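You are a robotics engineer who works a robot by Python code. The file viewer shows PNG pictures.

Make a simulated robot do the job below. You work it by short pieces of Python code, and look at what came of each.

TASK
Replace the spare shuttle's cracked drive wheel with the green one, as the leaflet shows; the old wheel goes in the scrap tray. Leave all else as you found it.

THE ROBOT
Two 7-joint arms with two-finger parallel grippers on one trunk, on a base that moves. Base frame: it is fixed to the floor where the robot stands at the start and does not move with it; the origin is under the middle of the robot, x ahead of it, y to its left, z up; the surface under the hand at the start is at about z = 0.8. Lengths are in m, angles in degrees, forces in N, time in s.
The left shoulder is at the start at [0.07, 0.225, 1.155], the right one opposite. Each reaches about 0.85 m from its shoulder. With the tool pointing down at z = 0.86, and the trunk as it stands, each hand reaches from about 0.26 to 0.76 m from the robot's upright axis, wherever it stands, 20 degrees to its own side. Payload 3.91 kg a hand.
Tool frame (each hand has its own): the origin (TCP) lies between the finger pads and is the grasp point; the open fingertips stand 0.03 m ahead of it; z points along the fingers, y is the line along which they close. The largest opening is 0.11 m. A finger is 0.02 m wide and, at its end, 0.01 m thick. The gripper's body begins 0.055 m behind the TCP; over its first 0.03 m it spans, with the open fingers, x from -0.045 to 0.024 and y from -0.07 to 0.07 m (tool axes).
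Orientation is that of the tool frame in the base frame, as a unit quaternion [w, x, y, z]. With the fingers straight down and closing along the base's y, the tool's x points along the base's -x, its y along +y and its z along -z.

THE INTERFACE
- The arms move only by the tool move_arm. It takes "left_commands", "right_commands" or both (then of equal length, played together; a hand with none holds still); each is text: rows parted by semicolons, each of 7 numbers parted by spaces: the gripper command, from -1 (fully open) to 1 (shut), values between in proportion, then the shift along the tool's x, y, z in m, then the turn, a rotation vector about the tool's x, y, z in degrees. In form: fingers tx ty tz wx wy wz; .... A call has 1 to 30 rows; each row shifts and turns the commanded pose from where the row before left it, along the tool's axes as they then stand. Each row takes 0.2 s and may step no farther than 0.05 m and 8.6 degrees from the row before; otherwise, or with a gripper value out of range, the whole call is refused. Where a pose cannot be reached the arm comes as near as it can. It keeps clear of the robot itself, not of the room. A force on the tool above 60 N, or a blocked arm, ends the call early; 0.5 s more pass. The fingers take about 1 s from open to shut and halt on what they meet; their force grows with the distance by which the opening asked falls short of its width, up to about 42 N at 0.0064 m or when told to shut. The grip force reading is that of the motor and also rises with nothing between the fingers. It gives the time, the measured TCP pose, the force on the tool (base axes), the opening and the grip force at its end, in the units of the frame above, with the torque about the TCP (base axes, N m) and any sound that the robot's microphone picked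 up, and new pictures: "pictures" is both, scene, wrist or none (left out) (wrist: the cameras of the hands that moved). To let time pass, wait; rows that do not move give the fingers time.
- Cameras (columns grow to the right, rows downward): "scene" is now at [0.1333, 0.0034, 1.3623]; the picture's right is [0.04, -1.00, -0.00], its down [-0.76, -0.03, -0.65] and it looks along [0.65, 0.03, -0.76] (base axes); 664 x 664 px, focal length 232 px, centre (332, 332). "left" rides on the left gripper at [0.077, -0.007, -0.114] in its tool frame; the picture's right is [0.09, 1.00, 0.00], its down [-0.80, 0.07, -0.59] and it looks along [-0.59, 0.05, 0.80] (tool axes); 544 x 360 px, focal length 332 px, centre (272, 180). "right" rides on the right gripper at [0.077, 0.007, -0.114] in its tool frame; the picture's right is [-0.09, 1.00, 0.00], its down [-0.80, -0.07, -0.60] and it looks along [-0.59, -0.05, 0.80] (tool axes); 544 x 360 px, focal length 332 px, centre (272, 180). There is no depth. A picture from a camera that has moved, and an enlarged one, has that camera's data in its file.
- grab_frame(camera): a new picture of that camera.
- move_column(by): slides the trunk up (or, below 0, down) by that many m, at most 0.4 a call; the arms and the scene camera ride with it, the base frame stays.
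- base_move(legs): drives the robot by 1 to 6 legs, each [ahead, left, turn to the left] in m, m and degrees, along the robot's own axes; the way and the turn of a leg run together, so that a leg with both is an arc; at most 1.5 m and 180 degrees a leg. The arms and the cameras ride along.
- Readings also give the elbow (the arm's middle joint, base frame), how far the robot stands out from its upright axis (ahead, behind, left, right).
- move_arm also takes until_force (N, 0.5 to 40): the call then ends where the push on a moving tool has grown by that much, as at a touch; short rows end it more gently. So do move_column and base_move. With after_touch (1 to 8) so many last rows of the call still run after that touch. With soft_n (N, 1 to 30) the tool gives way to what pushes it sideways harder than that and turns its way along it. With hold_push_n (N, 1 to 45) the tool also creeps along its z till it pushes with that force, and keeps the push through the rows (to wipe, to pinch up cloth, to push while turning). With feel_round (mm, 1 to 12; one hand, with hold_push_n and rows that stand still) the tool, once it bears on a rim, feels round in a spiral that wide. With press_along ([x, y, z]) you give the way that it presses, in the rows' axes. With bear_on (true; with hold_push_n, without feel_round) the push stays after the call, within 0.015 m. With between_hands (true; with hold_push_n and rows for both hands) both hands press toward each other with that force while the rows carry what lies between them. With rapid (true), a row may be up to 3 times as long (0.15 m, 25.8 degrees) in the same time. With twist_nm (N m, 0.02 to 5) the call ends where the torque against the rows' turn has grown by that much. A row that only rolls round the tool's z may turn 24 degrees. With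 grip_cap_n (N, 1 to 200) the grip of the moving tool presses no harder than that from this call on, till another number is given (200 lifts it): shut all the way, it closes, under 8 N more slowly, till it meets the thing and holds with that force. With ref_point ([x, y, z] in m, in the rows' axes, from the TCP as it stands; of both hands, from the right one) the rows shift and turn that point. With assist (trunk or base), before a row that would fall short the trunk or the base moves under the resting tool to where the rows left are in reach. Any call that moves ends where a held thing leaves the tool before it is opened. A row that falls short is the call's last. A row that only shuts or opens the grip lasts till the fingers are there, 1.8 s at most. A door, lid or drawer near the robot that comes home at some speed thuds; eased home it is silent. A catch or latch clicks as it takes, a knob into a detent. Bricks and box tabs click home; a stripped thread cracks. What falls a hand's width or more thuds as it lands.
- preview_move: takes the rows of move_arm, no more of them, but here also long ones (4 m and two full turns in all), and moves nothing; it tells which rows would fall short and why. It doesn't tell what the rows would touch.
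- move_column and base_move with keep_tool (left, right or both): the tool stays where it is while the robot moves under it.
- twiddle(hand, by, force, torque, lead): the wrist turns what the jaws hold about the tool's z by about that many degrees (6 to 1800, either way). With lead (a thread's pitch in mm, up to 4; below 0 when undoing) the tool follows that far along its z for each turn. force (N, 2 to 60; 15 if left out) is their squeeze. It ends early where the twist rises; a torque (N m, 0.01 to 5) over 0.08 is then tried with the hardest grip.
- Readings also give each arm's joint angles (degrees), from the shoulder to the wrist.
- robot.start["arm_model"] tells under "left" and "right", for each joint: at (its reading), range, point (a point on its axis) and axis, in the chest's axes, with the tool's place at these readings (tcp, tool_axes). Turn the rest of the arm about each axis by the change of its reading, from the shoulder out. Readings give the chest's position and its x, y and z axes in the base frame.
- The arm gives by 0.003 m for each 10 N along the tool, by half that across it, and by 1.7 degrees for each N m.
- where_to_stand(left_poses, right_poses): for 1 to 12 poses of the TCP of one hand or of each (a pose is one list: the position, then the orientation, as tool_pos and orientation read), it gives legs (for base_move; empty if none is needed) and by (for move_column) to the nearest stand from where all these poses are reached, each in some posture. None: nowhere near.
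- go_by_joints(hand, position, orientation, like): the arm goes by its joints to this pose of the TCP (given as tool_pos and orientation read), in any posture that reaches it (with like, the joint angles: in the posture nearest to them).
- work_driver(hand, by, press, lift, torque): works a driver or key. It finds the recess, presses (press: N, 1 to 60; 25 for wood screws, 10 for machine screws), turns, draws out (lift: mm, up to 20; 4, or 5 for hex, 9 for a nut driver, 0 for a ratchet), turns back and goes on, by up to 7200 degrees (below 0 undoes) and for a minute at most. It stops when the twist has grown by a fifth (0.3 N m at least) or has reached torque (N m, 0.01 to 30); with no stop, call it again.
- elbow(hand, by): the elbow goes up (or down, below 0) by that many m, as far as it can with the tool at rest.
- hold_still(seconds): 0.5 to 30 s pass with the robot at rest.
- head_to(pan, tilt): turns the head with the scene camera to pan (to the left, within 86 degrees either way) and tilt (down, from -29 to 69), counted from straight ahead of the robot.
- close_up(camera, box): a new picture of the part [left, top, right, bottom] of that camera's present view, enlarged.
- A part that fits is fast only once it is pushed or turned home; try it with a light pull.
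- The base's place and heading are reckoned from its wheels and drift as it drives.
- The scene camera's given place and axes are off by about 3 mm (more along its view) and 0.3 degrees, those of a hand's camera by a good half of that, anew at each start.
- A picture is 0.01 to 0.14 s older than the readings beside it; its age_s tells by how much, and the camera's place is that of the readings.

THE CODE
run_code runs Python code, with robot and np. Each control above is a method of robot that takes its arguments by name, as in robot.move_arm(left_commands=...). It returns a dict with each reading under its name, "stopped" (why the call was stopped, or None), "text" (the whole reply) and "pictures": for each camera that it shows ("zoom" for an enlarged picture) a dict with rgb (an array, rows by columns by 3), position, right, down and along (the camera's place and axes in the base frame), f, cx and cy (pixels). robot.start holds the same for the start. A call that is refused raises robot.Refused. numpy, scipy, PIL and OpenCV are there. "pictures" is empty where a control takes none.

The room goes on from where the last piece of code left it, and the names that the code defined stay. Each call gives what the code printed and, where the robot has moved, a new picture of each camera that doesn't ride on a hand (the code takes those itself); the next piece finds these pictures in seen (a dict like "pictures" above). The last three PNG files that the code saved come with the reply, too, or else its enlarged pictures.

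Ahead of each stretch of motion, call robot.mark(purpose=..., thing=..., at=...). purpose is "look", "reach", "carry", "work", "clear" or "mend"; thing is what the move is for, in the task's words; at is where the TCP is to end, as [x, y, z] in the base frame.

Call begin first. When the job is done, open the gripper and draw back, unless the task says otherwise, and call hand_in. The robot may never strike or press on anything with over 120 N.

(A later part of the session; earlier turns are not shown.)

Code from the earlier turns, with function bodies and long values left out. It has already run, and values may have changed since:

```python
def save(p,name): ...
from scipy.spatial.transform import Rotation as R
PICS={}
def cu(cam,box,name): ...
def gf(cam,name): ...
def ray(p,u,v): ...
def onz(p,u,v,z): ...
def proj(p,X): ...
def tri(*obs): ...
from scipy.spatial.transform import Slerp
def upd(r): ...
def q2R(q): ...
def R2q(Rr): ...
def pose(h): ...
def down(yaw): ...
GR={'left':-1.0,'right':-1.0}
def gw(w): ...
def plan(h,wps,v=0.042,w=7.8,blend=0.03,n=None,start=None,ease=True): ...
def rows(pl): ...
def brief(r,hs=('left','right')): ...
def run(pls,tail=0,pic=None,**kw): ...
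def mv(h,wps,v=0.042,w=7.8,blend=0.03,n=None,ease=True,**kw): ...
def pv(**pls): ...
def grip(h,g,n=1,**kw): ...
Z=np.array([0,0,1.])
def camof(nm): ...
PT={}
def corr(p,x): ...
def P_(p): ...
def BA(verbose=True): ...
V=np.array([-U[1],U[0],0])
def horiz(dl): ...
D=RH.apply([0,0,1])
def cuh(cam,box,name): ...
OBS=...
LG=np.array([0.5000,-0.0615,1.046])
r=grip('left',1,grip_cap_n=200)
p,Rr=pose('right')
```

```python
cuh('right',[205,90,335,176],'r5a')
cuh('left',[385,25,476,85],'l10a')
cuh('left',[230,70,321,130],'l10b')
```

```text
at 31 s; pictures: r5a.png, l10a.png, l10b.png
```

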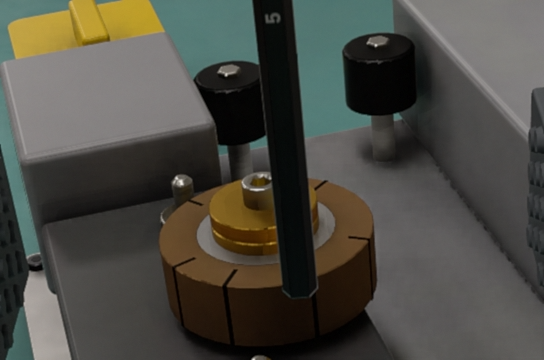

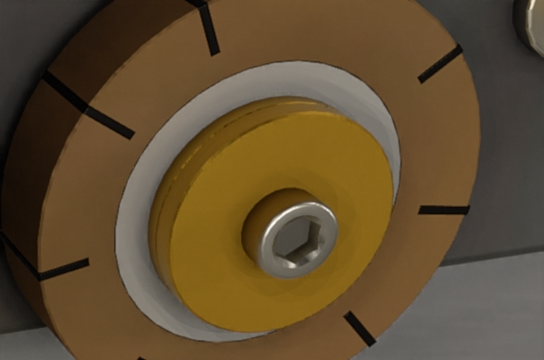

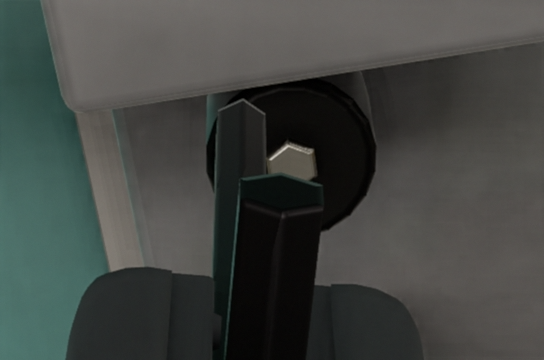

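```python
OBS+=[('r5a','LN',228,70),('r5a','LF',377,40.5),('r5a','screw',258.5,181),('r5a','pinL',182,178),('l10a','screw',299,240),
('r5a','tip1',301,290),('l10b','tip1',241,124),('s11z','tip1',263,517),('s11z','RN',250,599.5)]
BA()
pl_,Rl=pose('left'); TIP=Rl.inv().apply(PT['tip1']-pl_); print('tip in left tool',TIP)
S=PT['screw'].copy()
hexv=[(313,215),(325,233),(310,258),(286,267),(273,248),(289,223)]
for q in hexv:
    d=onz('l10a',*q,S[2])-S; print(np.round(np.degrees(np.arctan2(d[1],d[0]))%60,1),np.linalg.norm(d))
def circ(pc,pts,z):
    X=np.array([onz(pc,*q,z)[:2] for q in pts]); A=np.c_[2*X,np.ones(len(X))]; s=np.linalg.lstsq(A,(X**2).sum(1),rcond=None)[0]
    return s[:2],2*np.sqrt(s[2]+s[:2]@s[:2])
for z in [0.904,0.905,0.906,0.907]: print('washer top',z,circ('l10a',[(171,262),(250,332),(345,280),(393,180),(320,112),(215,165)],z))
for z in [0.896,0.897,0.898,0.899,0.9]: print('hub top',z,circ('l10a',[(115,245),(215,340),(401,160),(305,61),(170,122)],z))
```

```text
scene [ 1.8797 -2.2712 -1.7109] [-0.0241  0.1012  0.1115]
left [-0.509  -0.9498 -0.8906] [ 0.0709  0.2556 -0.134 ]
right [ 1.6805 -0.0675 -2.5104] [0.0655 0.0111 0.0091]
LF [0.6408 0.1554 0.8902] +- [0.6 0.6 0.8]
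LN [0.5903 0.1676 0.8902] +- [0.5 0.6 0.8]
RF [ 0.5852 -0.0785  0.8894] +- [0.5 0.5 0.9]
RN [ 0.5342 -0.0662  0.8895] +- [0.4 0.5 0.8]
bFR [ 0.646  -0.1259  0.8214] +- [2.4 0.7 2.7]
bNL [0.5239 0.2149 0.8159] +- [0.8 1.  1.7]
bNR [ 0.4543 -0.0774  0.8142] +- [0.9 0.6 1.9]
gw [ 0.4861 -0.3907  0.8143] +- [2.1 2.6 3.9]
hFR [0.5231 0.036  0.9359] +- [0.5 0.5 0.9]
hole [ 0.6089 -0.2096  0.8153] +- [0.5 0.6 0.9]
k5 [ 0.5747 -0.2864  0.8286] +- [0.5 0.7 1. ]
kS [ 0.4719 -0.0464  1.0506] +- [0.6 0.6 0.9]
ktip [ 0.5857 -0.2405  0.8262] +- [0.5 0.6 0.9]
pinL [0.5444 0.1041 0.8918] +- [0.6 0.6 0.9]
pinR [0.5209 0.0109 0.8924] +- [0.6 0.6 1.4]
rsF [ 0.6316 -0.2007  0.8171] +- [0.5 0.6 0.9]
rsN [ 0.5925 -0.1912  0.8173] +- [0.5 0.6 0.8]
screw [0.5465 0.0543 0.9121] +- [0.5 0.6 0.8]
tip1 [ 0.5004 -0.0609  0.9573] +- [0.5 0.5 0.8]
rms 0.4388299190319165 [(('s_cov0', 'hFR'), array([-2.5, -0.3]))]
tip in left tool [-0.0012 -0.0004  0.0901]
23.3 0.0034143045209551787
27.2 0.0032061318243372878
22.7 0.0029028971713564358
25.8 0.003240690921794849
21.9 0.0031020467978430796
16.4 0.003000460081919035
washer top 0.904 (array([0.5473, 0.0552]), np.float64(0.027222800915363273))
washer top 0.905 (array([0.5468, 0.0548]), np.float64(0.027117425070681038))
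washer top 0.906 (array([0.5464, 0.0545]), np.float64(0.027012049226016063))
washer top 0.907 (array([0.5459, 0.0542]), np.float64(0.026906673381319034))
hub top 0.896 (array([0.5474, 0.0552]), np.float64(0.036326080501028875))
hub top 0.897 (array([0.547 , 0.0549]), np.float64(0.03618969064680872))
hub top 0.898 (array([0.5465, 0.0546]), np.float64(0.0360533007925857))
hub top 0.899 (array([0.5461, 0.0542]), np.float64(0.035916910938362884))
hub top 0.9 (array([0.5456, 0.0539]), np.float64(0.03578052108414957))
at 31 s; pictures: none, as the robot has not moved
```

```python
Rk=down(-97)
tgt=S+Z*0.007-Rk.apply(TIP)
robot.mark(purpose='carry',thing='hex key',at=list(tgt))
pl=plan('left',[(tgt+Z*0.025,Rk),(tgt,)],blend=0.015)
pv(left=pl)
run({'left':pl},tail=1,pic='l11')
cuh('left',[215,60,306,120],'l11a')
cuh('right',[225,105,316,165],'r6a')
cuh('scene',[298,305,338,345],'s12z')
p,Rr=pose('left'); print('tip',p+Rr.apply(TIP),'S',S)
```

```text
11 rows: every row is in reach
t 33.9 stopped: None
left [0.5463 0.0558 1.0085] z [-0.0047 -0.0068 -1.    ] yaw -96.90 F [-0.7, -0.2, 0.4] M [-0.02, 0.0, 0.0] w 0.0044 gf 42.0 q [129.5, 6.7, -130.7, 80.6, -61.3, 44.4, 64.1]
  | left joints allow a turn about the tool's z of: [250.0, -120.0]
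tip [0.5454 0.0541 0.9184] S [0.5465 0.0543 0.9121]
at 34 s; pictures: scene, l11a.png, r6a.png, s12z.png
```

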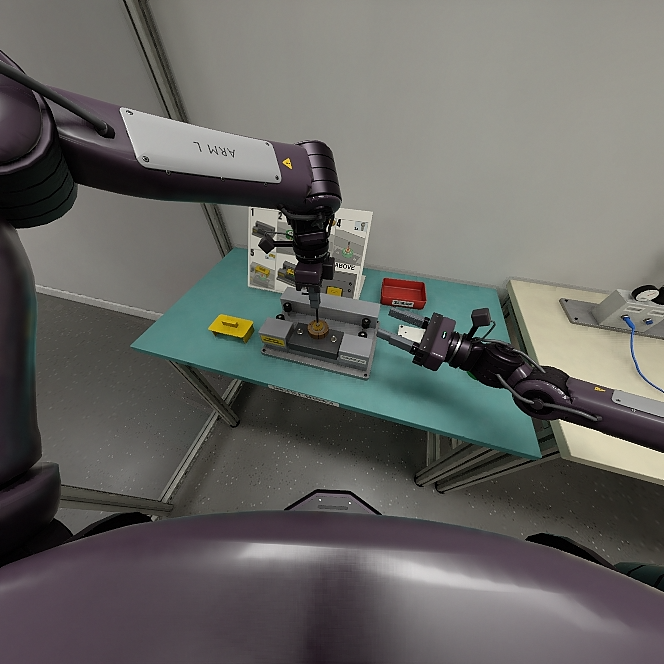

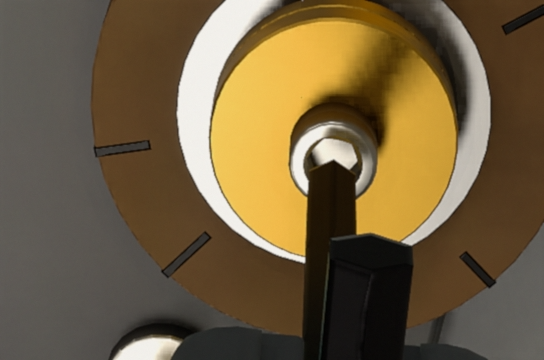

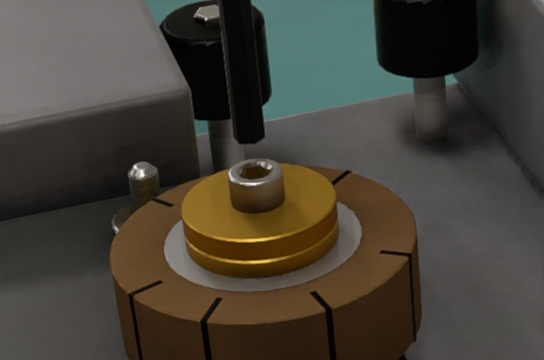

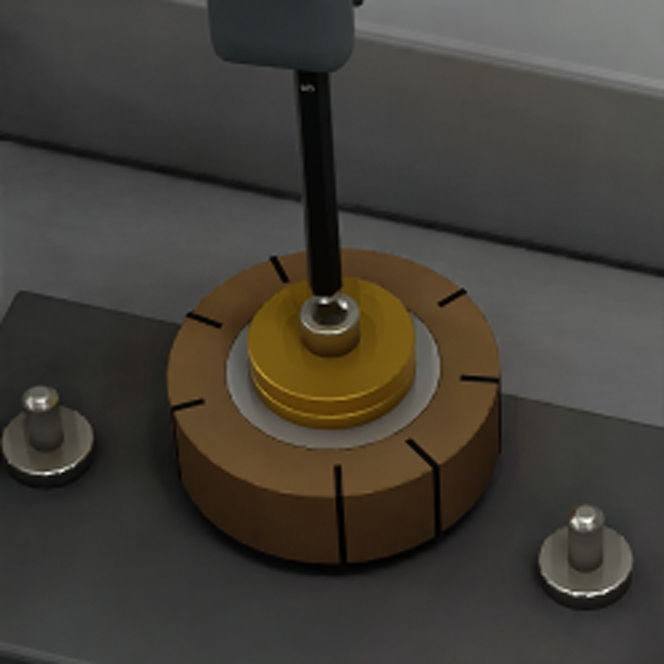

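```python
t_=tri(('l11a',331,186),('r6a',249,137),('s12z',325,287)); s_=tri(('l11a',333,161),('r6a',256,171),('s12z',330,314)); print(t_,s_,t_[0]-s_[0])
robot.mark(purpose='work',thing='wheel screw',at=list(pose('left')[0]-Z*0.009))
if np.linalg.norm((t_[0]-s_[0])[:2])<0.0018:
    r=upd(robot.work_driver(hand='left',by=-720,press=10,lift=5)); brief(r,['left'])
    cuh('right',[225,105,316,165],'r7a')
    cuh('scene',[298,305,338,345],'s13z')
    cuh('left',[215,60,306,120],'l12a')
```

```text
(array([0.5464, 0.0545, 0.9183]), [0.0003, 0.0003, 0.0004]) (array([0.5467, 0.0543, 0.9114]), [0.0005, 0.0004, 0.0002]) [-0.0003  0.0002  0.0069]
t 94.2 stopped: None
left [0.5477 0.0545 1.0067] z [-0.0184 -0.0006 -0.9998] yaw -21.20 F [-0.5, 0.6, -0.3] M [0.0, 0.0, 0.01] w 0.0044 gf 42.3 q [115.7, 10.8, -109.6, 72.4, -84.9, 28.9, 127.2]
  | turned: -594.0
at 94 s; pictures: scene, r7a.png, s13z.png, l12a.png
```

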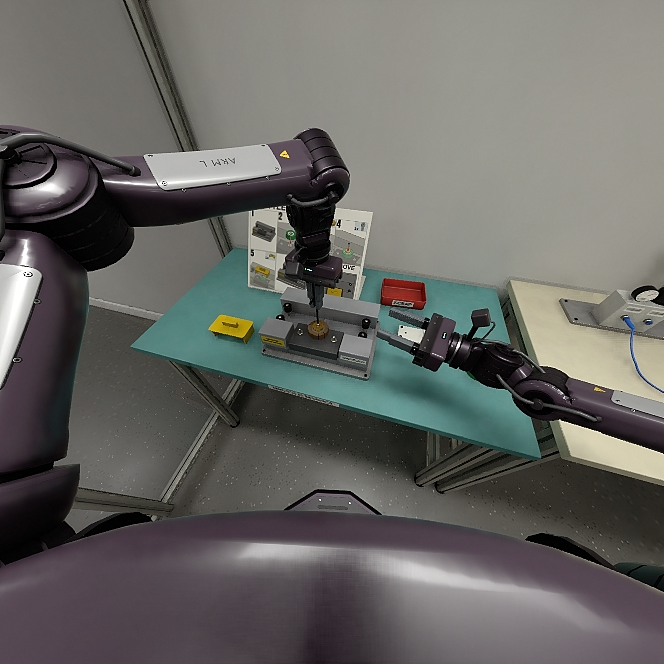

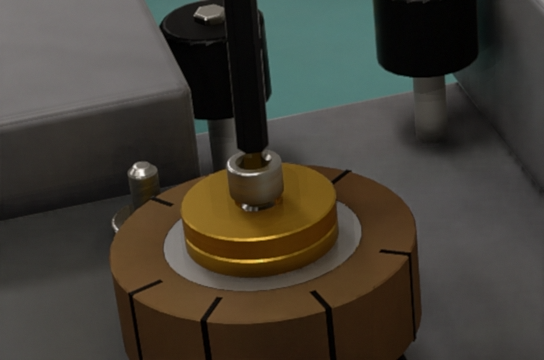

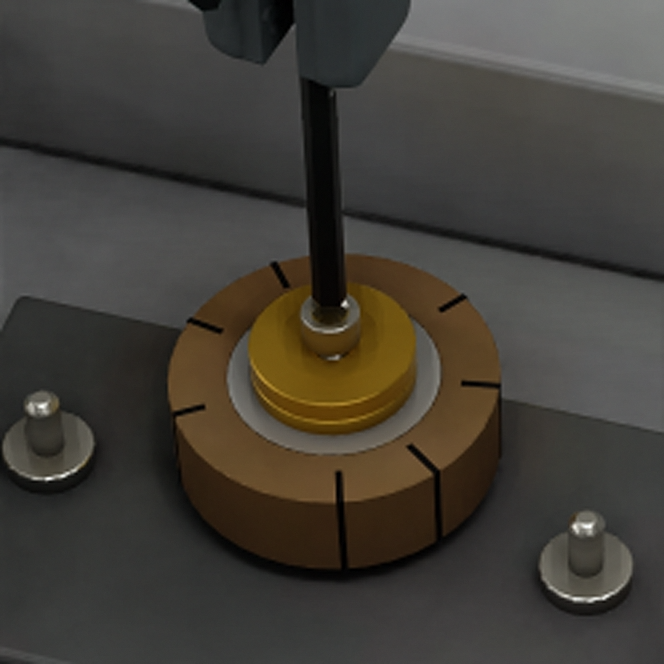

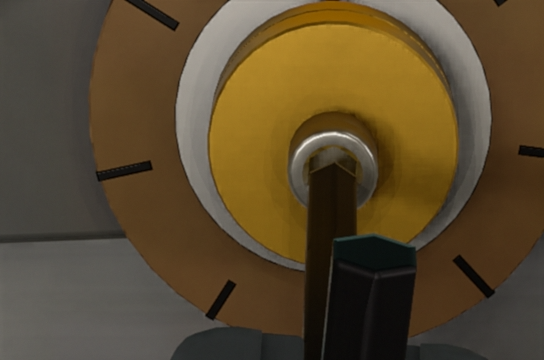

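```python
print('head now',tri(('l12a',333,171),('r7a',255,162),('s13z',330,313)))
p,Rr=pose('left')
LPARK=np.array([0.58,0.29,1.05])
b=plan('left',[(p+Z*0.04,),(LPARK,down(-60))],blend=0.03)
pr,Rr=pose('right'); RS=down(212)
mid=Slerp([0,1],R.concatenate([Rr,RS]))
a=plan('right',[([0.49,-0.07,1.02],mid(0.5),gw(0.04)),([S[0],S[1]-0.005,1.01],mid(0.95)),([S[0],S[1],0.98],RS,gw(0.03))],blend=0.03)
pv(left=b,right=a)
```

```text
head now (array([0.5471, 0.0543, 0.9128]), [0.0001, 0.0001, 0.0001])
14 rows: every row is in reach
at 94 s; pictures: scene
```

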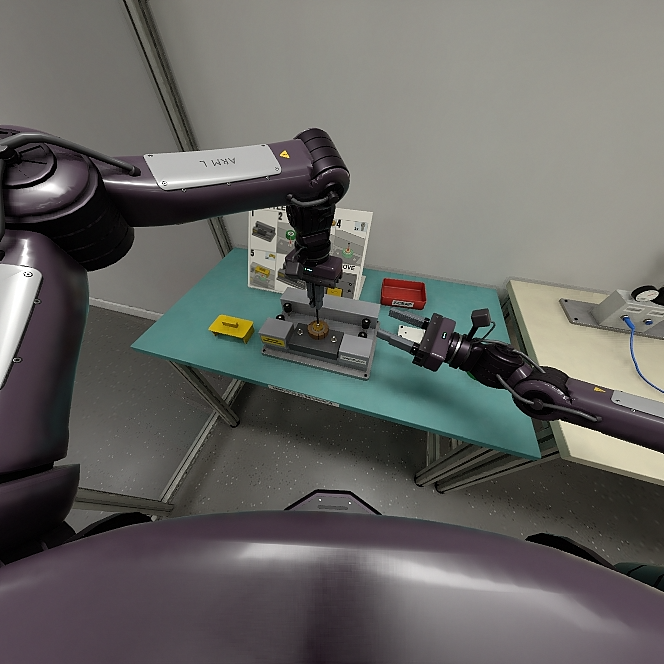

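```python
robot.mark(purpose='reach',thing='wheel screw',at=[S[0],S[1],0.938])
run({'left':b,'right':a},pic='h2')
PICS['h2_l']['cam']='left';PICS['h2_r']['cam']='right'
u,v=proj('h2_r',S); cuh('right',[u-60,max(0,v-45),u+60,max(0,v-45)+80],'r8a')
```

```text
t 98.4 stopped: None
left [0.5799 0.2894 1.0494] z [-0.0025  0.0037 -1.    ] yaw -60.00 F [0.4, 0.1, 0.4] M [0.01, -0.03, 0.0] w 0.0044 gf 41.6 q [134.8, 25.4, -144.1, 73.7, -72.9, 46.0, 65.9]
right [0.5467 0.0544 0.9795] z [ 0.0093 -0.0036 -1.    ] yaw -148.21 F [0.8, 0.5, 0.3] M [0.01, 0.01, -0.02] w 0.0302 gf 0.0 q [118.0, -8.8, -120.5, 62.6, -71.5, 39.5, -51.2]
  | left joints allow a turn about the tool's z of: [240.0, -110.0]
  | right joints allow a turn about the tool's z of: [230.0, -120.0]
at 98 s; pictures: scene, h2_l.png, h2_r.png, r8a.png
```

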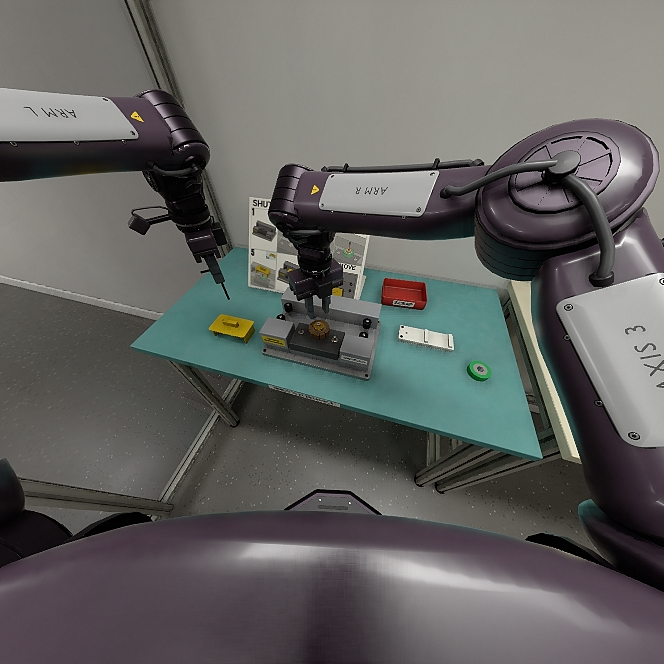

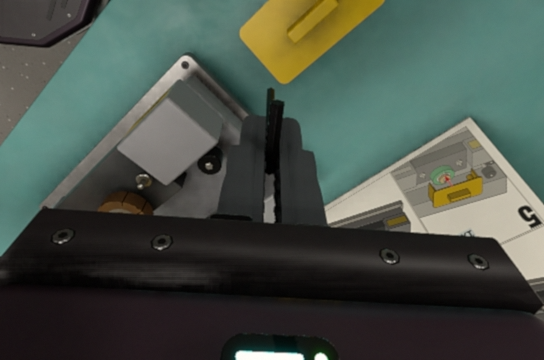

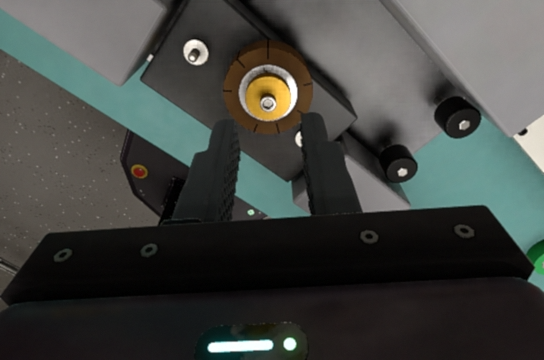

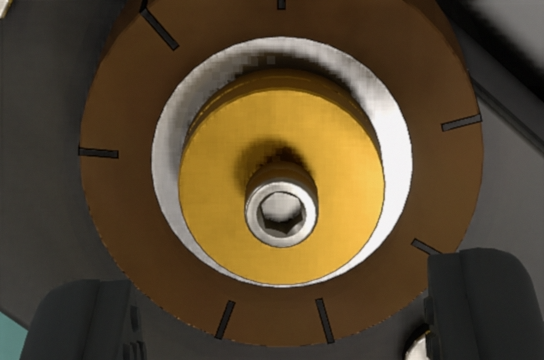

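```python
print(onz('r8a',281.5,213.5,0.9133))
for z in [0.905,0.906]: print('washer top',z,circ('r8a',[(180,190),(281,86),(384,185),(285,284),(210,258),(355,112)],z))
for z in [0.897,0.898]: print('wheel top',z,circ('r8a',[(80,152),(483,140),(280,346),(112,42),(457,250),(150,298)],z))
cuh('right',[370,85,500,190],'r8b')
cuh('right',[160,25,251,85],'r8c')
```

```text
[0.5463 0.0529 0.9133]
washer top 0.905 (array([0.5463, 0.0529]), np.float64(0.028007897816865586))
washer top 0.906 (array([0.5467, 0.0531]), np.float64(0.02786194805449444))
wheel top 0.897 (array([0.5464, 0.0529]), np.float64(0.05618503388453942))
wheel top 0.898 (array([0.5467, 0.0531]), np.float64(0.05590396951575154))
at 98 s; pictures: r8b.png, r8c.png
```

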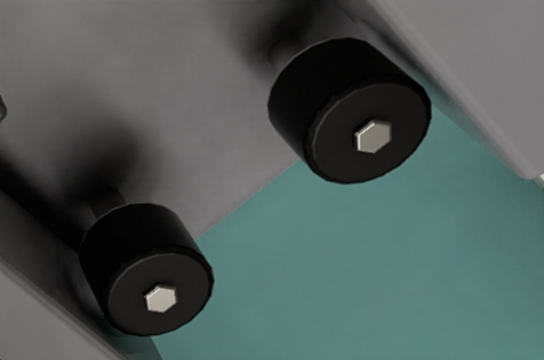

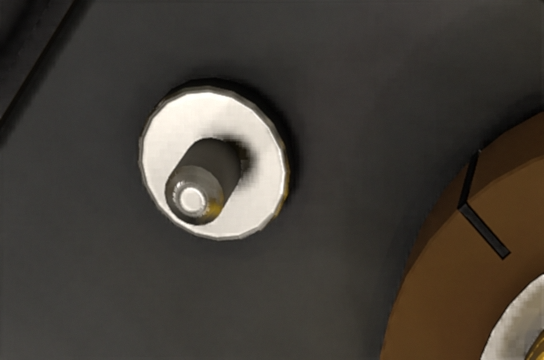

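```python
OBS+=[('r8b','RN',162,299.5),('r8b','RF',374,138),('r8c','pinL',191,201),('r8a','screw2',281.5,213.5),('l12a','screw2',333,171),('r7a','screw2',255,162),('s13z','screw2',330,313),
('l11a','screw',333,161),('r6a','screw',256,171),('s12z','screw',330,314)]
BA()
S2=PT['screw2']; print(onz('r8a',281.5,213.5,S2[2]))
for z in [0.905,0.906]: print('washer top L',z,circ('l12a',[(209,140),(333,22),(457,140),(260,240),(420,232),(240,62)],z))
```

```text
scene [ 1.6156 -2.302  -2.5987] [-0.0194  0.1359  0.0969]
left [-0.6948 -0.9282 -1.3882] [ 0.0442  0.2814 -0.1367]
right [ 1.2173 -0.4965 -3.088 ] [ 0.0489  0.0057 -0.005 ]
LF [0.6406 0.1554 0.8906] +- [0.4 0.4 0.6]
LN [0.5901 0.1676 0.8905] +- [0.4 0.4 0.6]
RF [ 0.5849 -0.0786  0.89  ] +- [0.3 0.3 0.5]
RN [ 0.5343 -0.0666  0.8896] +- [0.3 0.3 0.5]
bFR [ 0.6462 -0.1263  0.8214] +- [2.4 0.6 2.6]
bNL [0.5237 0.215  0.8161] +- [0.7 0.8 1.5]
bNR [ 0.4542 -0.0777  0.8141] +- [0.8 0.5 1.8]
gw [ 0.486  -0.3913  0.8145] +- [1.9 2.5 3.7]
hFR [0.523  0.0358 0.9361] +- [0.4 0.3 0.6]
hole [ 0.6091 -0.2101  0.8153] +- [0.4 0.4 0.6]
k5 [ 0.5749 -0.287   0.8286] +- [0.4 0.4 0.7]
kS [ 0.4716 -0.0465  1.0512] +- [0.4 0.4 0.5]
ktip [ 0.5859 -0.2411  0.8262] +- [0.4 0.4 0.7]
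pinL [0.5442 0.1041 0.8921] +- [0.3 0.4 0.4]
pinR [0.5207 0.0109 0.8926] +- [0.5 0.4 1.2]
rsF [ 0.6318 -0.2012  0.8171] +- [0.5 0.4 0.6]
rsN [ 0.5927 -0.1917  0.8173] +- [0.4 0.4 0.6]
screw [0.5464 0.0544 0.9122] +- [0.3 0.3 0.4]
screw2 [0.5467 0.0541 0.9136] +- [0.3 0.3 0.5]
tip1 [ 0.5001 -0.061   0.9578] +- [0.3 0.3 0.4]
rms 0.42503983981083654 [(('s_cov0', 'hFR'), array([-2.1, -0.2]))]
[0.5467 0.0537 0.9136]
washer top L 0.905 (array([0.5472, 0.0541]), np.float64(0.02780172973771297))
washer top L 0.906 (array([0.5469, 0.0542]), np.float64(0.027674252499990178))
at 98 s; pictures: none, as the robot has not moved
```

```python
CMD={'right':(a[-1][0],a[-1][1])}
def est(h):
    p,Rr=pose(h)
    if h in CMD:
        pc,Rc=CMD[h]
        if np.linalg.norm(pc-p)<0.003 and np.degrees((Rc.inv()*Rr).magnitude())<1.5:
            return (0.6*pc+0.4*p, Slerp([0,1],R.concatenate([Rc,Rr]))(0.4), GR[h])
    return (p,Rr,GR[h])
def P2(h,wps,**k): return plan(h,wps,start=est(h),**k)
_run=run
def run(pls,**kw):
    r=_run(pls,**kw)
    for h,p in pls.items():
        if r['stopped'] is None: CMD[h]=(p[-1][0],p[-1][1]); print('  err mm',h,np.round((pose(h)[0]-p[-1][0])*1000,1))
        else: CMD.pop(h,None)
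    if kw.get('pic'):
        for h in pls: PICS[kw['pic'] if len(pls)==1 else kw['pic']+'_'+h[0]]['cam']=h
    return r
def mv(h,wps,v=0.042,w=7.8,blend=0.03,n=None,ease=True,**kw):
    return run({h:P2(h,wps,v=v,w=w,blend=blend,n=n,ease=ease)},**kw)
SX=np.array([0.5467,0.0538,0])
mv('right',[(SX+Z*0.955,RS,gw(0.022)),(SX+Z*0.9382,None,gw(0.02))],v=0.018)
cuh('right',[200,80,340,172],'r9a')
cuh('scene',[298,305,338,345],'s14z')
```

```text
t 100.3 stopped: None
right [0.547  0.0538 0.9376] z [ 0.0041 -0.0071 -1.    ] yaw -148.20 F [0.0, 0.2, 0.0] M [0.03, 0.02, -0.02] w 0.0199 gf 0.1 q [113.4, -8.7, -121.4, 63.2, -68.7, 35.5, -49.5]
  | right joints allow a turn about the tool's z of: [230.0, -150.0]
  err mm right [ 0.3  0.  -0.6]
at 100 s; pictures: scene, r9a.png, s14z.png
```

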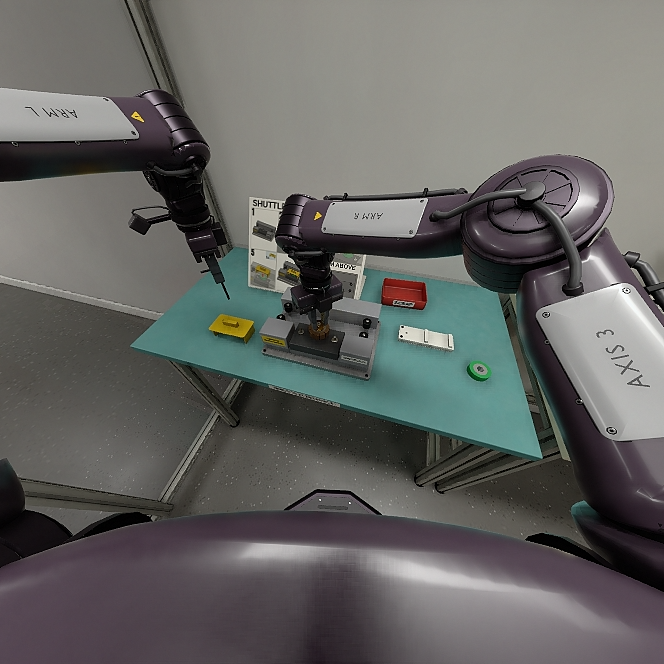

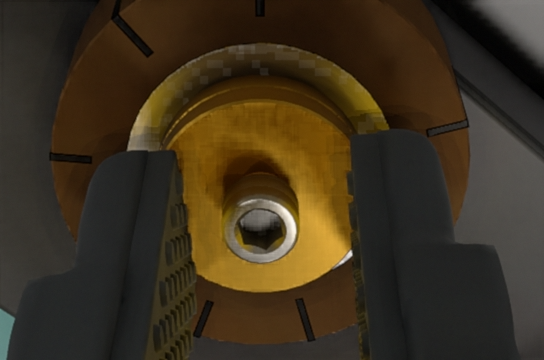

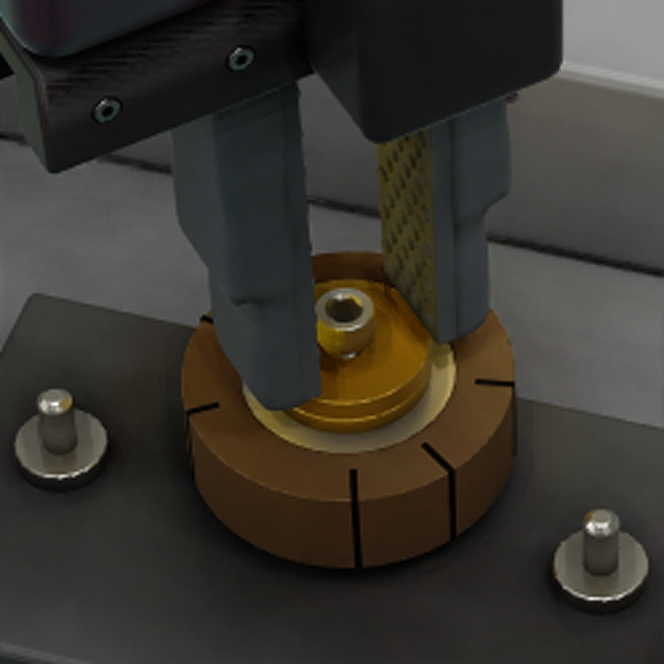

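```python
p,Rr=pose('right'); print('head in tool',Rr.inv().apply(onz('r9a',261.5,229.5,0.9136)-p))
robot.mark(purpose='work',thing='wheel screw',at=[0.5467,0.0538,0.944])
r=upd(robot.twiddle(hand='right',by=-1800,force=15,lead=-1.0)); brief(r,['right']); CMD.pop('right',None)
cuh('right',[200,80,340,172],'r10a')
cuh('scene',[298,305,338,345],'s15z')
```

```text
head in tool [ 0.0001 -0.0002  0.024 ]
t 159.1 stopped: it has come off its thread and is still held
right [0.5479 0.0556 0.9458] z [-0.0073 -0.0091 -0.9999] yaw -16.21 F [0.1, -1.1, 0.4] M [0.03, -0.02, -0.03] w 0.0086 gf 23.0 q [125.6, -14.5, -140.1, 70.6, -40.6, 50.4, -161.7]
  | fingers rolled: -850.0
  | strokes: 8
  | stopped: it has come off its thread and is still held
at 159 s; pictures: scene, r10a.png, s15z.png
```

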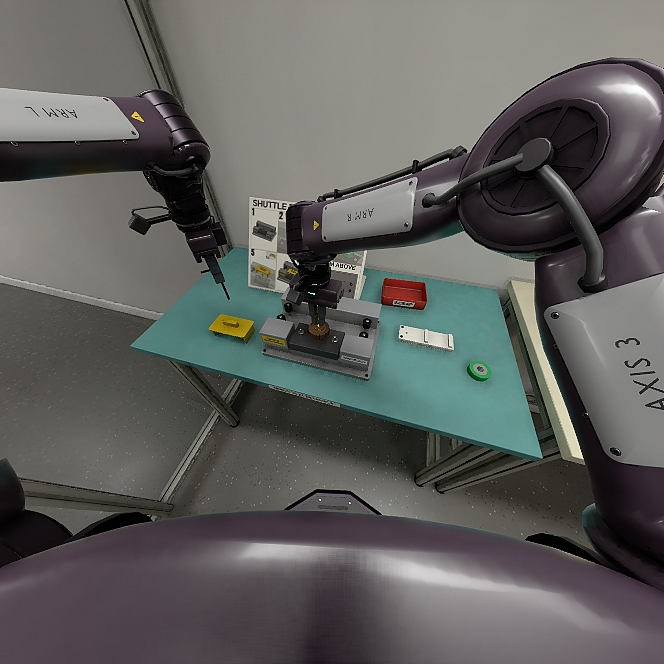

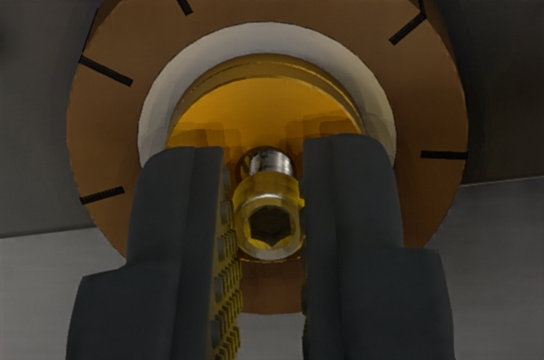

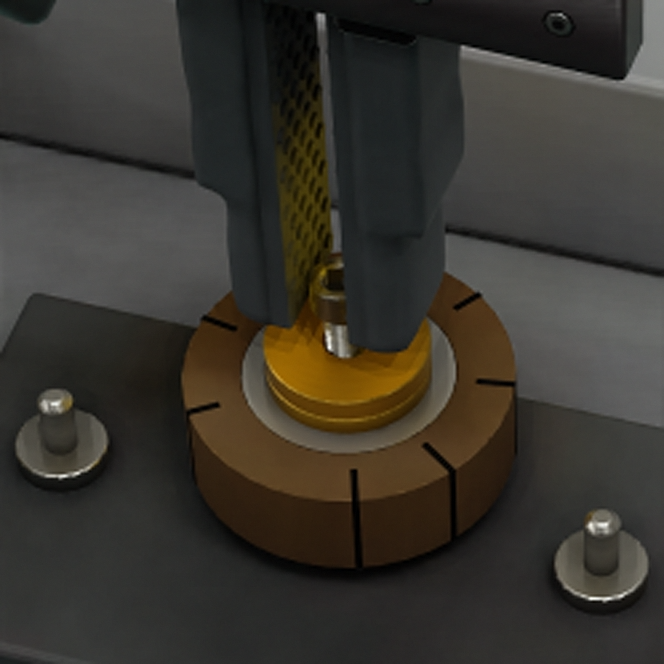

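```python
GR['right']=1.0
p,Rr=pose('right'); HO=PT['hole'].copy()
print('head in tool',Rr.inv().apply(tri(('r10a',269,228),('s15z',338,288))[0]-p))
robot.mark(purpose='carry',thing='wheel screw',at=[HO[0],HO[1],0.85])
pl=P2('right',[(p+Z*0.02,),(p+Z*0.055-V*0.02,down(-26)),([0.60,-0.195,0.975],down(240)),([HO[0],HO[1],0.90],down(227)),([HO[0],HO[1],0.875],)],blend=0.025)
pv(right=pl)
```

```text
head in tool [-0.     -0.0004  0.027 ]
18 rows: every row is in reach
at 159 s; pictures: scene
```

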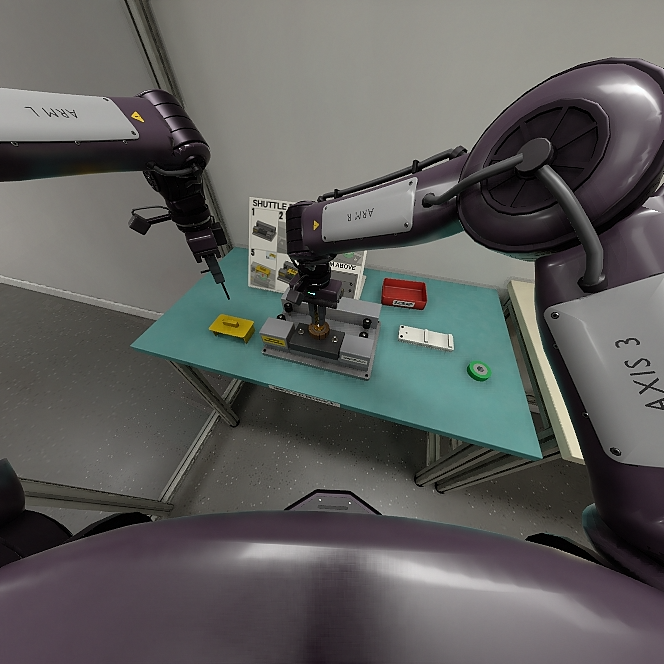

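```python
run({'right':pl},grip_cap_n=24,pic='r11')
cuh('right',[205,60,335,146],'r11a')
cuh('scene',[388,305,428,345],'s16z')
```

```text
t 163.1 stopped: None
right [ 0.6088 -0.2112  0.8737] z [ 0.0065  0.005  -1.    ] yaw -133.23 F [-1.4, 0.2, 0.2] M [-0.01, -0.02, 0.03] w 0.0086 gf 23.2 q [107.1, 22.8, -127.5, 67.2, -66.5, 25.8, -92.0]
  | right joints allow a turn about the tool's z of: [270.0, -90.0]
  err mm right [-0.3 -1.1 -1.3]
at 163 s; pictures: scene, r11.png, r11a.png, s16z.png
```

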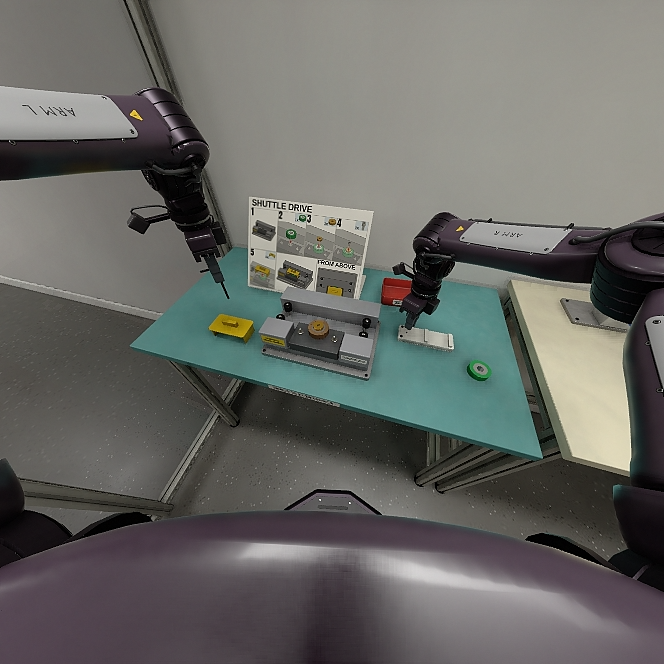

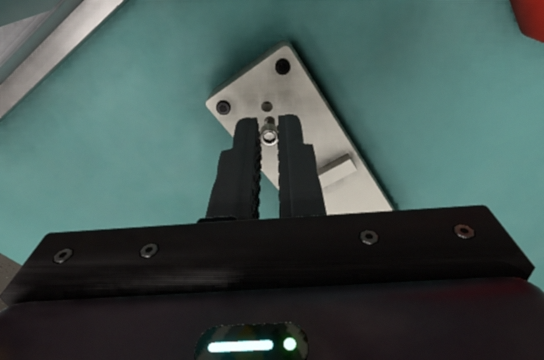

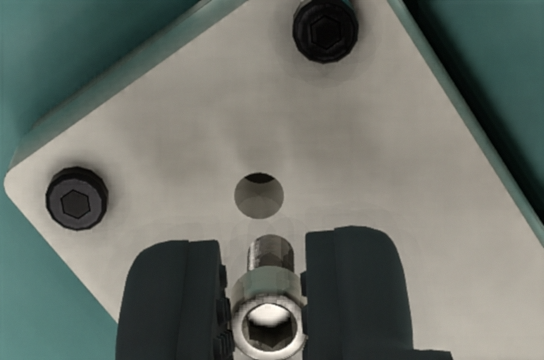

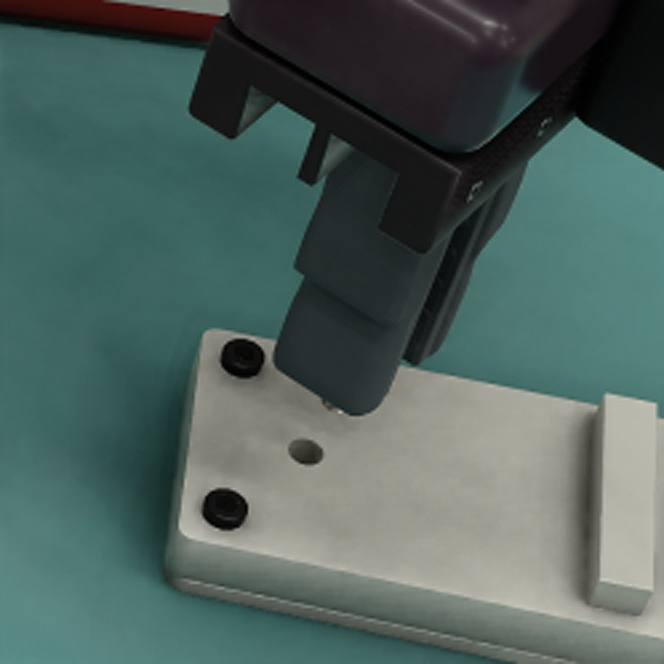

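```python
def ontool(pc,u,v,axis,val,h='right'):
    p,Rr=PICS[pc]['pose']; o,d=ray(pc,u,v); o=Rr.inv().apply(o-p); d=Rr.inv().apply(d); return o+d*(val-o[axis])/d[axis]
print('head z=.024',ontool('r11a',268.5,327,2,0.024),' x=0',ontool('r11a',268.5,327,0,0))
print('head dia',np.linalg.norm(ontool('r11a',230,327,2,0.024)-ontool('r11a',307,327,2,0.024)))
print('tip edge x=.003',ontool('r11a',270,234,0,0.003),'shank dia',np.linalg.norm(ontool('r11a',247,262,2,0.039)-ontool('r11a',294,260,2,0.039)))
OBS+=[('r11a','hole',259,196),('r11a','rsN',75,204),('r11a','rsF',326,33),('s16z','hole',305.5,451.5),('s16z','rsN',224,505),('s16z','rsF',242,354)]
BA(False); print(PT['hole'],onz('r11a',259,196,PT['hole'][2]),'dia',np.linalg.norm(onz('r11a',234,196,PT['hole'][2])-onz('r11a',284,196,PT['hole'][2])))
p,Rr=pose('right')
for L in [0.040,0.042,0.044]:
    X=p+Rr.apply([0,0,L]); print(L,X,proj('s16z',X),proj('r11a',X))
print('hole in scene',proj('s16z',PT['hole']))
```

```text
head z=.024 [-0.0005 -0.0004  0.024 ]  x=0 [ 0.     -0.0004  0.0231]
head dia 0.008968050943117712
tip edge x=.003 [ 0.003  -0.      0.0413] shank dia 0.0058707344650960015
scene [ 1.7302 -2.6852 -1.9883] [-0.0568  0.1359  0.1204]
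left [-0.5791 -0.6654 -1.1462] [ 0.0968  0.2334 -0.1304]
right [ 1.6227 -0.3764 -2.8957] [ 0.0548 -0.0183  0.0273]
rms 0.43560158659836395 [(('s_cov0', 'hFR'), array([-2.3, -0.3]))]
[ 0.6087 -0.2098  0.8156] [ 0.6084 -0.2095  0.8156] dia 0.006785394604215741
0.04 [ 0.6091 -0.211   0.8337] [333.118  388.8596] [269.579 259.246]
0.042 [ 0.6091 -0.211   0.8317] [330.4255 395.7165] [269.6715 252.0613]
0.044 [ 0.6091 -0.211   0.8297] [327.7446 402.5436] [269.7624 245.0069]
hole in scene [303.8582 451.8105]
at 163 s; pictures: none, as the robot has not moved
```

```python
ST_=np.array([0,-0.0002,0.0413]); HO=np.array([0.6084,-0.2095,0.8156]); Rh=down(227)
mv('right',[(HO+Z*0.003-Rh.apply(ST_),Rh)],v=0.008,tail=1)
cuh('right',[225,85,316,145],'r12a')
p,Rr=pose('right'); print('tip',p+Rr.apply(ST_))
```

```text
t 163.8 stopped: None
right [ 0.6069 -0.2105  0.8614] z [ 0.0073  0.0032 -1.    ] yaw -133.08 F [-0.8, -0.5, 1.2] M [-0.01, 0.02, -0.01] w 0.0086 gf 23.0 q [105.5, 22.6, -127.6, 66.9, -65.3, 24.9, -91.7]
  | right joints allow a turn about the tool's z of: [270.0, -90.0]
  err mm right [-1.6 -0.9  1.5]
tip [ 0.6071 -0.2102  0.8201]
at 164 s; pictures: scene, r12a.png
```

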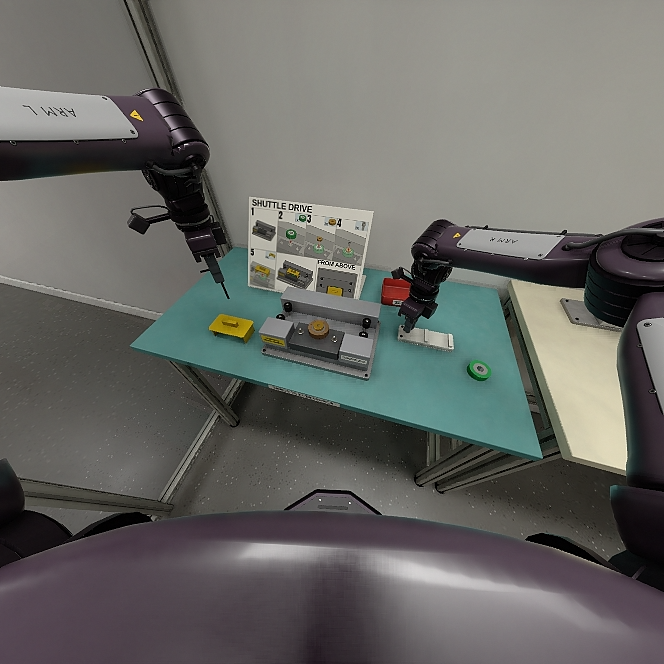

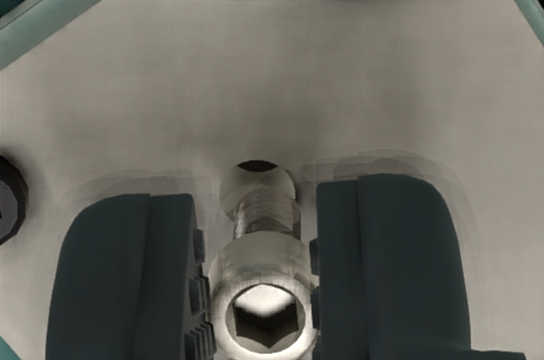

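```python
Hn=onz('r12a',257,196,0.8156); print(Hn,'hole dia',np.linalg.norm(onz('r12a',219,196,0.8156)-onz('r12a',295,194,0.8156)))
p,Rr=pose('right'); print('tip proj',proj('r12a',p+Rr.apply(ST_)),'offset',Hn-(p+Rr.apply(ST_)))
print(ontool('r12a',268,190,0,0.0028))
r=upd(robot.hold_still(seconds=0.5)); brief(r,['right'])
```

```text
[ 0.6079 -0.21    0.8156] hole dia 0.0067736899229941935
tip proj [252.3198 227.0905] offset [ 0.0009  0.0003 -0.0045]
[0.0028 0.0014 0.0426]
t 164.3 stopped: None
right [ 0.6067 -0.21    0.8614] z [-0.0034  0.0029 -1.    ] yaw -133.08 F [0.8, 0.1, 3.6] M [-0.05, -0.05, 0.01] w 0.0086 gf 23.3 q [105.4, 22.2, -127.8, 66.2, -65.6, 25.5, -92.0]
at 164 s; pictures: scene
```

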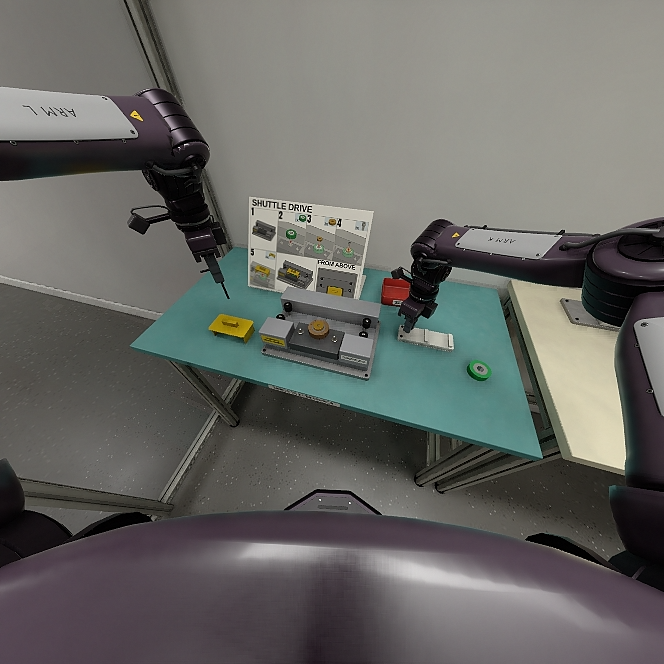

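```python
cuh('right',[238,100,299,145],'r13a')
cuh('scene',[395,315,425,345],'s17z')
p,Rr=pose('right')
for L in [0.0413,0.0458]:
    X=p+Rr.apply([0,0,L]); print(L,X,proj('s17z',X),proj('r13a',X))
print(proj('r13a',HO))
```

```text
0.0413 [ 0.6066 -0.2099  0.8201] [280.1026 365.1486] [244.5553 194.8288]
0.0458 [ 0.6065 -0.2099  0.8156] [274.322  380.2527] [245.5314 164.199 ]
[259.6343 142.0508]
at 164 s; pictures: r13a.png, s17z.png
```

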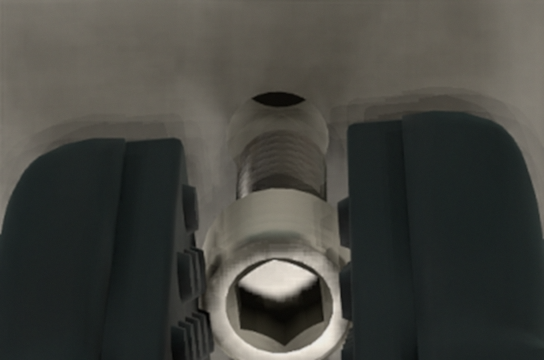

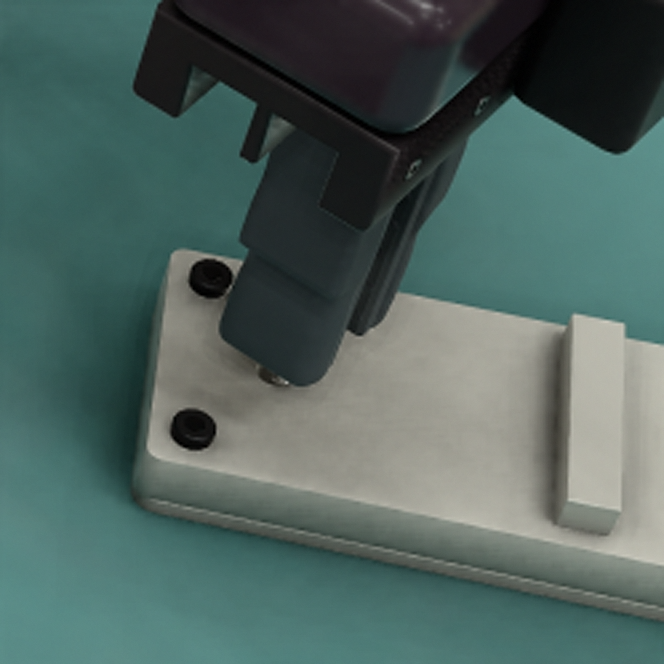

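```python
for k,pc in PICS.items():
    if 'pose' in pc:
        p,Rr=pc['pose']; print(k,Rr.inv().apply(pc['position']-p)*1000,Rr.inv().apply(pc['along']),pc['f'],pc['cx'],pc['cy'])
```

```text
l1 [  77.9228   -5.1886 -114.8563] [-0.592   0.0537  0.8042] 331.7 272.0 180.0
l2 [  77.2893   -7.4803 -115.4975] [-0.5908  0.0519  0.8052] 331.7 272.0 180.0
l4 [  77.9215   -6.7569 -113.3839] [-0.5919  0.0526  0.8044] 331.7 272.0 180.0
l5 [  75.3166   -5.0467 -114.0424] [-0.5905  0.0513  0.8054] 331.7 272.0 180.0
l6 [  76.0699   -7.3056 -113.7032] [-0.5912  0.0538  0.8046] 331.7 272.0 180.0
r1 [  78.0289    5.5143 -113.5293] [-0.5929 -0.0541  0.8035] 331.7 272.0 180.0
h1_l [  77.1052   -4.9704 -115.2241] [-0.5934  0.0493  0.8034] 331.7 272.0 180.0
h1_r [  77.9       7.7596 -113.9124] [-0.5925 -0.0502  0.804 ] 331.7 272.0 180.0
l7a [  77.1052   -4.9704 -115.2241] [-0.5934  0.0493  0.8034] 1194.2 234.2 540.0
l7b [  77.1052   -4.9704 -115.2241] [-0.5934  0.0493  0.8034] 1326.9 -232.0 720.0
l7c [  77.1052   -4.9704 -115.2241] [-0.5934  0.0493  0.8034] 1326.9 -544.0 680.0
r3b [  77.9       7.7596 -113.9124] [-0.5925 -0.0502  0.804 ] 746.4 272.0 360.0
l8a [  77.0776   -6.819  -114.026 ] [-0.5946  0.0537  0.8022] 902.3 272.0 299.7
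r4b [  77.6       6.5323 -115.2329] [-0.593  -0.0515  0.8036] 746.4 272.0 405.0
l9a [  78.0503   -5.9827 -115.1663] [-0.5931  0.0493  0.8037] 902.3 272.0 299.7
r5 [  76.6692    6.6559 -115.072 ] [-0.5927 -0.054   0.8036] 331.7 272.0 180.0
l10 [  78.0125   -5.9366 -115.142 ] [-0.5934  0.049   0.8035] 331.7 272.0 180.0
r5a [  76.6692    6.6559 -115.072 ] [-0.5927 -0.054   0.8036] 1388.1 280.4 376.7
l10a [  78.0125   -5.9366 -115.142 ] [-0.5934  0.049   0.8035] 1983.0 -675.5 927.3
l10b [  78.0125   -5.9366 -115.142 ] [-0.5934  0.049   0.8035] 1983.0 251.1 658.2
l11 [  78.2499   -5.3615 -113.756 ] [-0.5946  0.05    0.8025] 331.7 272.0 180.0
l11a [  78.2499   -5.3615 -113.756 ] [-0.5946  0.05    0.8025] 1983.0 340.7 718.0
r6a [  76.5695    6.7448 -115.0255] [-0.5922 -0.0544  0.8039] 1983.0 281.0 449.0
r7a [  76.7612    6.3015 -115.122 ] [-0.5931 -0.0519  0.8035] 1983.0 281.0 449.0
l12a [  77.6873   -6.6183 -114.4544] [-0.5935  0.0537  0.803 ] 1983.0 340.7 718.0
h2_l [  78.747    -6.9405 -114.4477] [-0.5933  0.0529  0.8032] 331.7 272.0 180.0
h2_r [  76.3857    8.071  -114.8795] [-0.5916 -0.0527  0.8044] 331.7 272.0 180.0
r8a [  76.3857    8.071  -114.8795] [-0.5916 -0.0527  0.8044] 1492.8 299.0 553.5
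r8b [  76.3857    8.071  -114.8795] [-0.5916 -0.0527  0.8044] 1137.3 -286.9 325.7
r8c [  76.3857    8.071  -114.8795] [-0.5916 -0.0527  0.8044] 1983.0 669.5 927.3
r9a [  76.0071    7.7239 -114.2606] [-0.5905 -0.0535  0.8052] 1289.0 279.8 389.8
r10a [  78.0257    6.0165 -114.619 ] [-0.5951 -0.0506  0.8021] 1289.0 279.8 389.8
r11 [  76.8024    6.3951 -115.8706] [-0.5937 -0.0514  0.803 ] 331.7 272.0 180.0
r11a [  76.8024    6.3951 -115.8706] [-0.5937 -0.0514  0.803 ] 1388.1 280.4 502.2
r12a [  76.5146    7.5052 -114.018 ] [-0.5919 -0.0525  0.8044] 1983.0 281.0 568.6
r13a [  77.7743    8.6092 -114.9584] [-0.592  -0.0505  0.8044] 2653.8 300.0 640.0
at 164 s; pictures: none, as the robot has not moved
```

```python
def Mof(pc):
    M=np.array([pc['right'],pc['down'],pc['along']],float).T; u_,_,vt=np.linalg.svd(M); return R.from_matrix(u_@vt)
MT={}
for h in('left','right'):
    seen_=set();T=[];Q=[]
    for k,pc in PICS.items():
        if 'pose' in pc and camof(k)==h and tuple(pc['position']) not in seen_:
            seen_.add(tuple(pc['position'])); p,Rr=pc['pose']; T.append(Rr.inv().apply(pc['position']-p)); Q.append(Rr.inv()*Mof(pc))
    MT[h]=(np.mean(T,0),R.concatenate(Q).mean()); print(h,len(T),MT[h][0],np.std(T,0))
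def cpose(k):
    pc=PICS[k]; t,q=MT[camof(k)]; Rr=Mof(pc)*q.inv(); return np.array(pc['position'])-Rr.apply(t),Rr
for k in ['r8a','r9a','r10a','r11a','r12a','r13a']:
    print(k,'cam-derived',cpose(k)[0],cpose(k)[1].apply([0,0,1]),'reading',PICS[k]['pose'][0],PICS[k]['pose'][1].apply([0,0,1]))
print('CMD',CMD['right'][0])
print(onz('r11a',259,196,0.8156),onz('r12a',257,196,0.8156),onz('r13a',279,141,0.8156))
```

```text
left 12 [ 0.0775 -0.0062 -0.1145] [0.0009 0.0009 0.0007]
right 12 [ 0.0771  0.007  -0.1147] [0.0007 0.0009 0.0006]
r8a cam-derived [0.5468 0.0532 0.9796] [ 0.0099 -0.0024 -0.9999] reading [0.5467 0.0544 0.9795] [ 0.0093 -0.0036 -1.    ]
r9a cam-derived [0.5466 0.0529 0.937 ] [ 0.0058 -0.005  -1.    ] reading [0.547  0.0538 0.9376] [ 0.0041 -0.0071 -1.    ]
r10a cam-derived [0.5471 0.0551 0.9459] [-0.0041 -0.0085 -1.    ] reading [0.5479 0.0556 0.9458] [-0.0073 -0.0091 -0.9999]
r11a cam-derived [ 0.6081 -0.2112  0.875 ] [ 0.0058  0.004  -1.    ] reading [ 0.6088 -0.2112  0.8737] [ 0.0065  0.005  -1.    ]
r12a cam-derived [ 0.607  -0.2112  0.8606] [ 0.0081  0.0037 -1.    ] reading [ 0.6069 -0.2105  0.8614] [ 0.0073  0.0032 -1.    ]
r13a cam-derived [ 0.6086 -0.2107  0.8616] [-0.0014  0.002  -1.    ] reading [ 0.6067 -0.21    0.8614] [-0.0034  0.0029 -1.    ]
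CMD [ 0.6085 -0.2096  0.8599]
[ 0.6084 -0.2095  0.8156] [ 0.6079 -0.21    0.8156] [ 0.6093 -0.2104  0.8156]
at 164 s; pictures: none, as the robot has not moved
```

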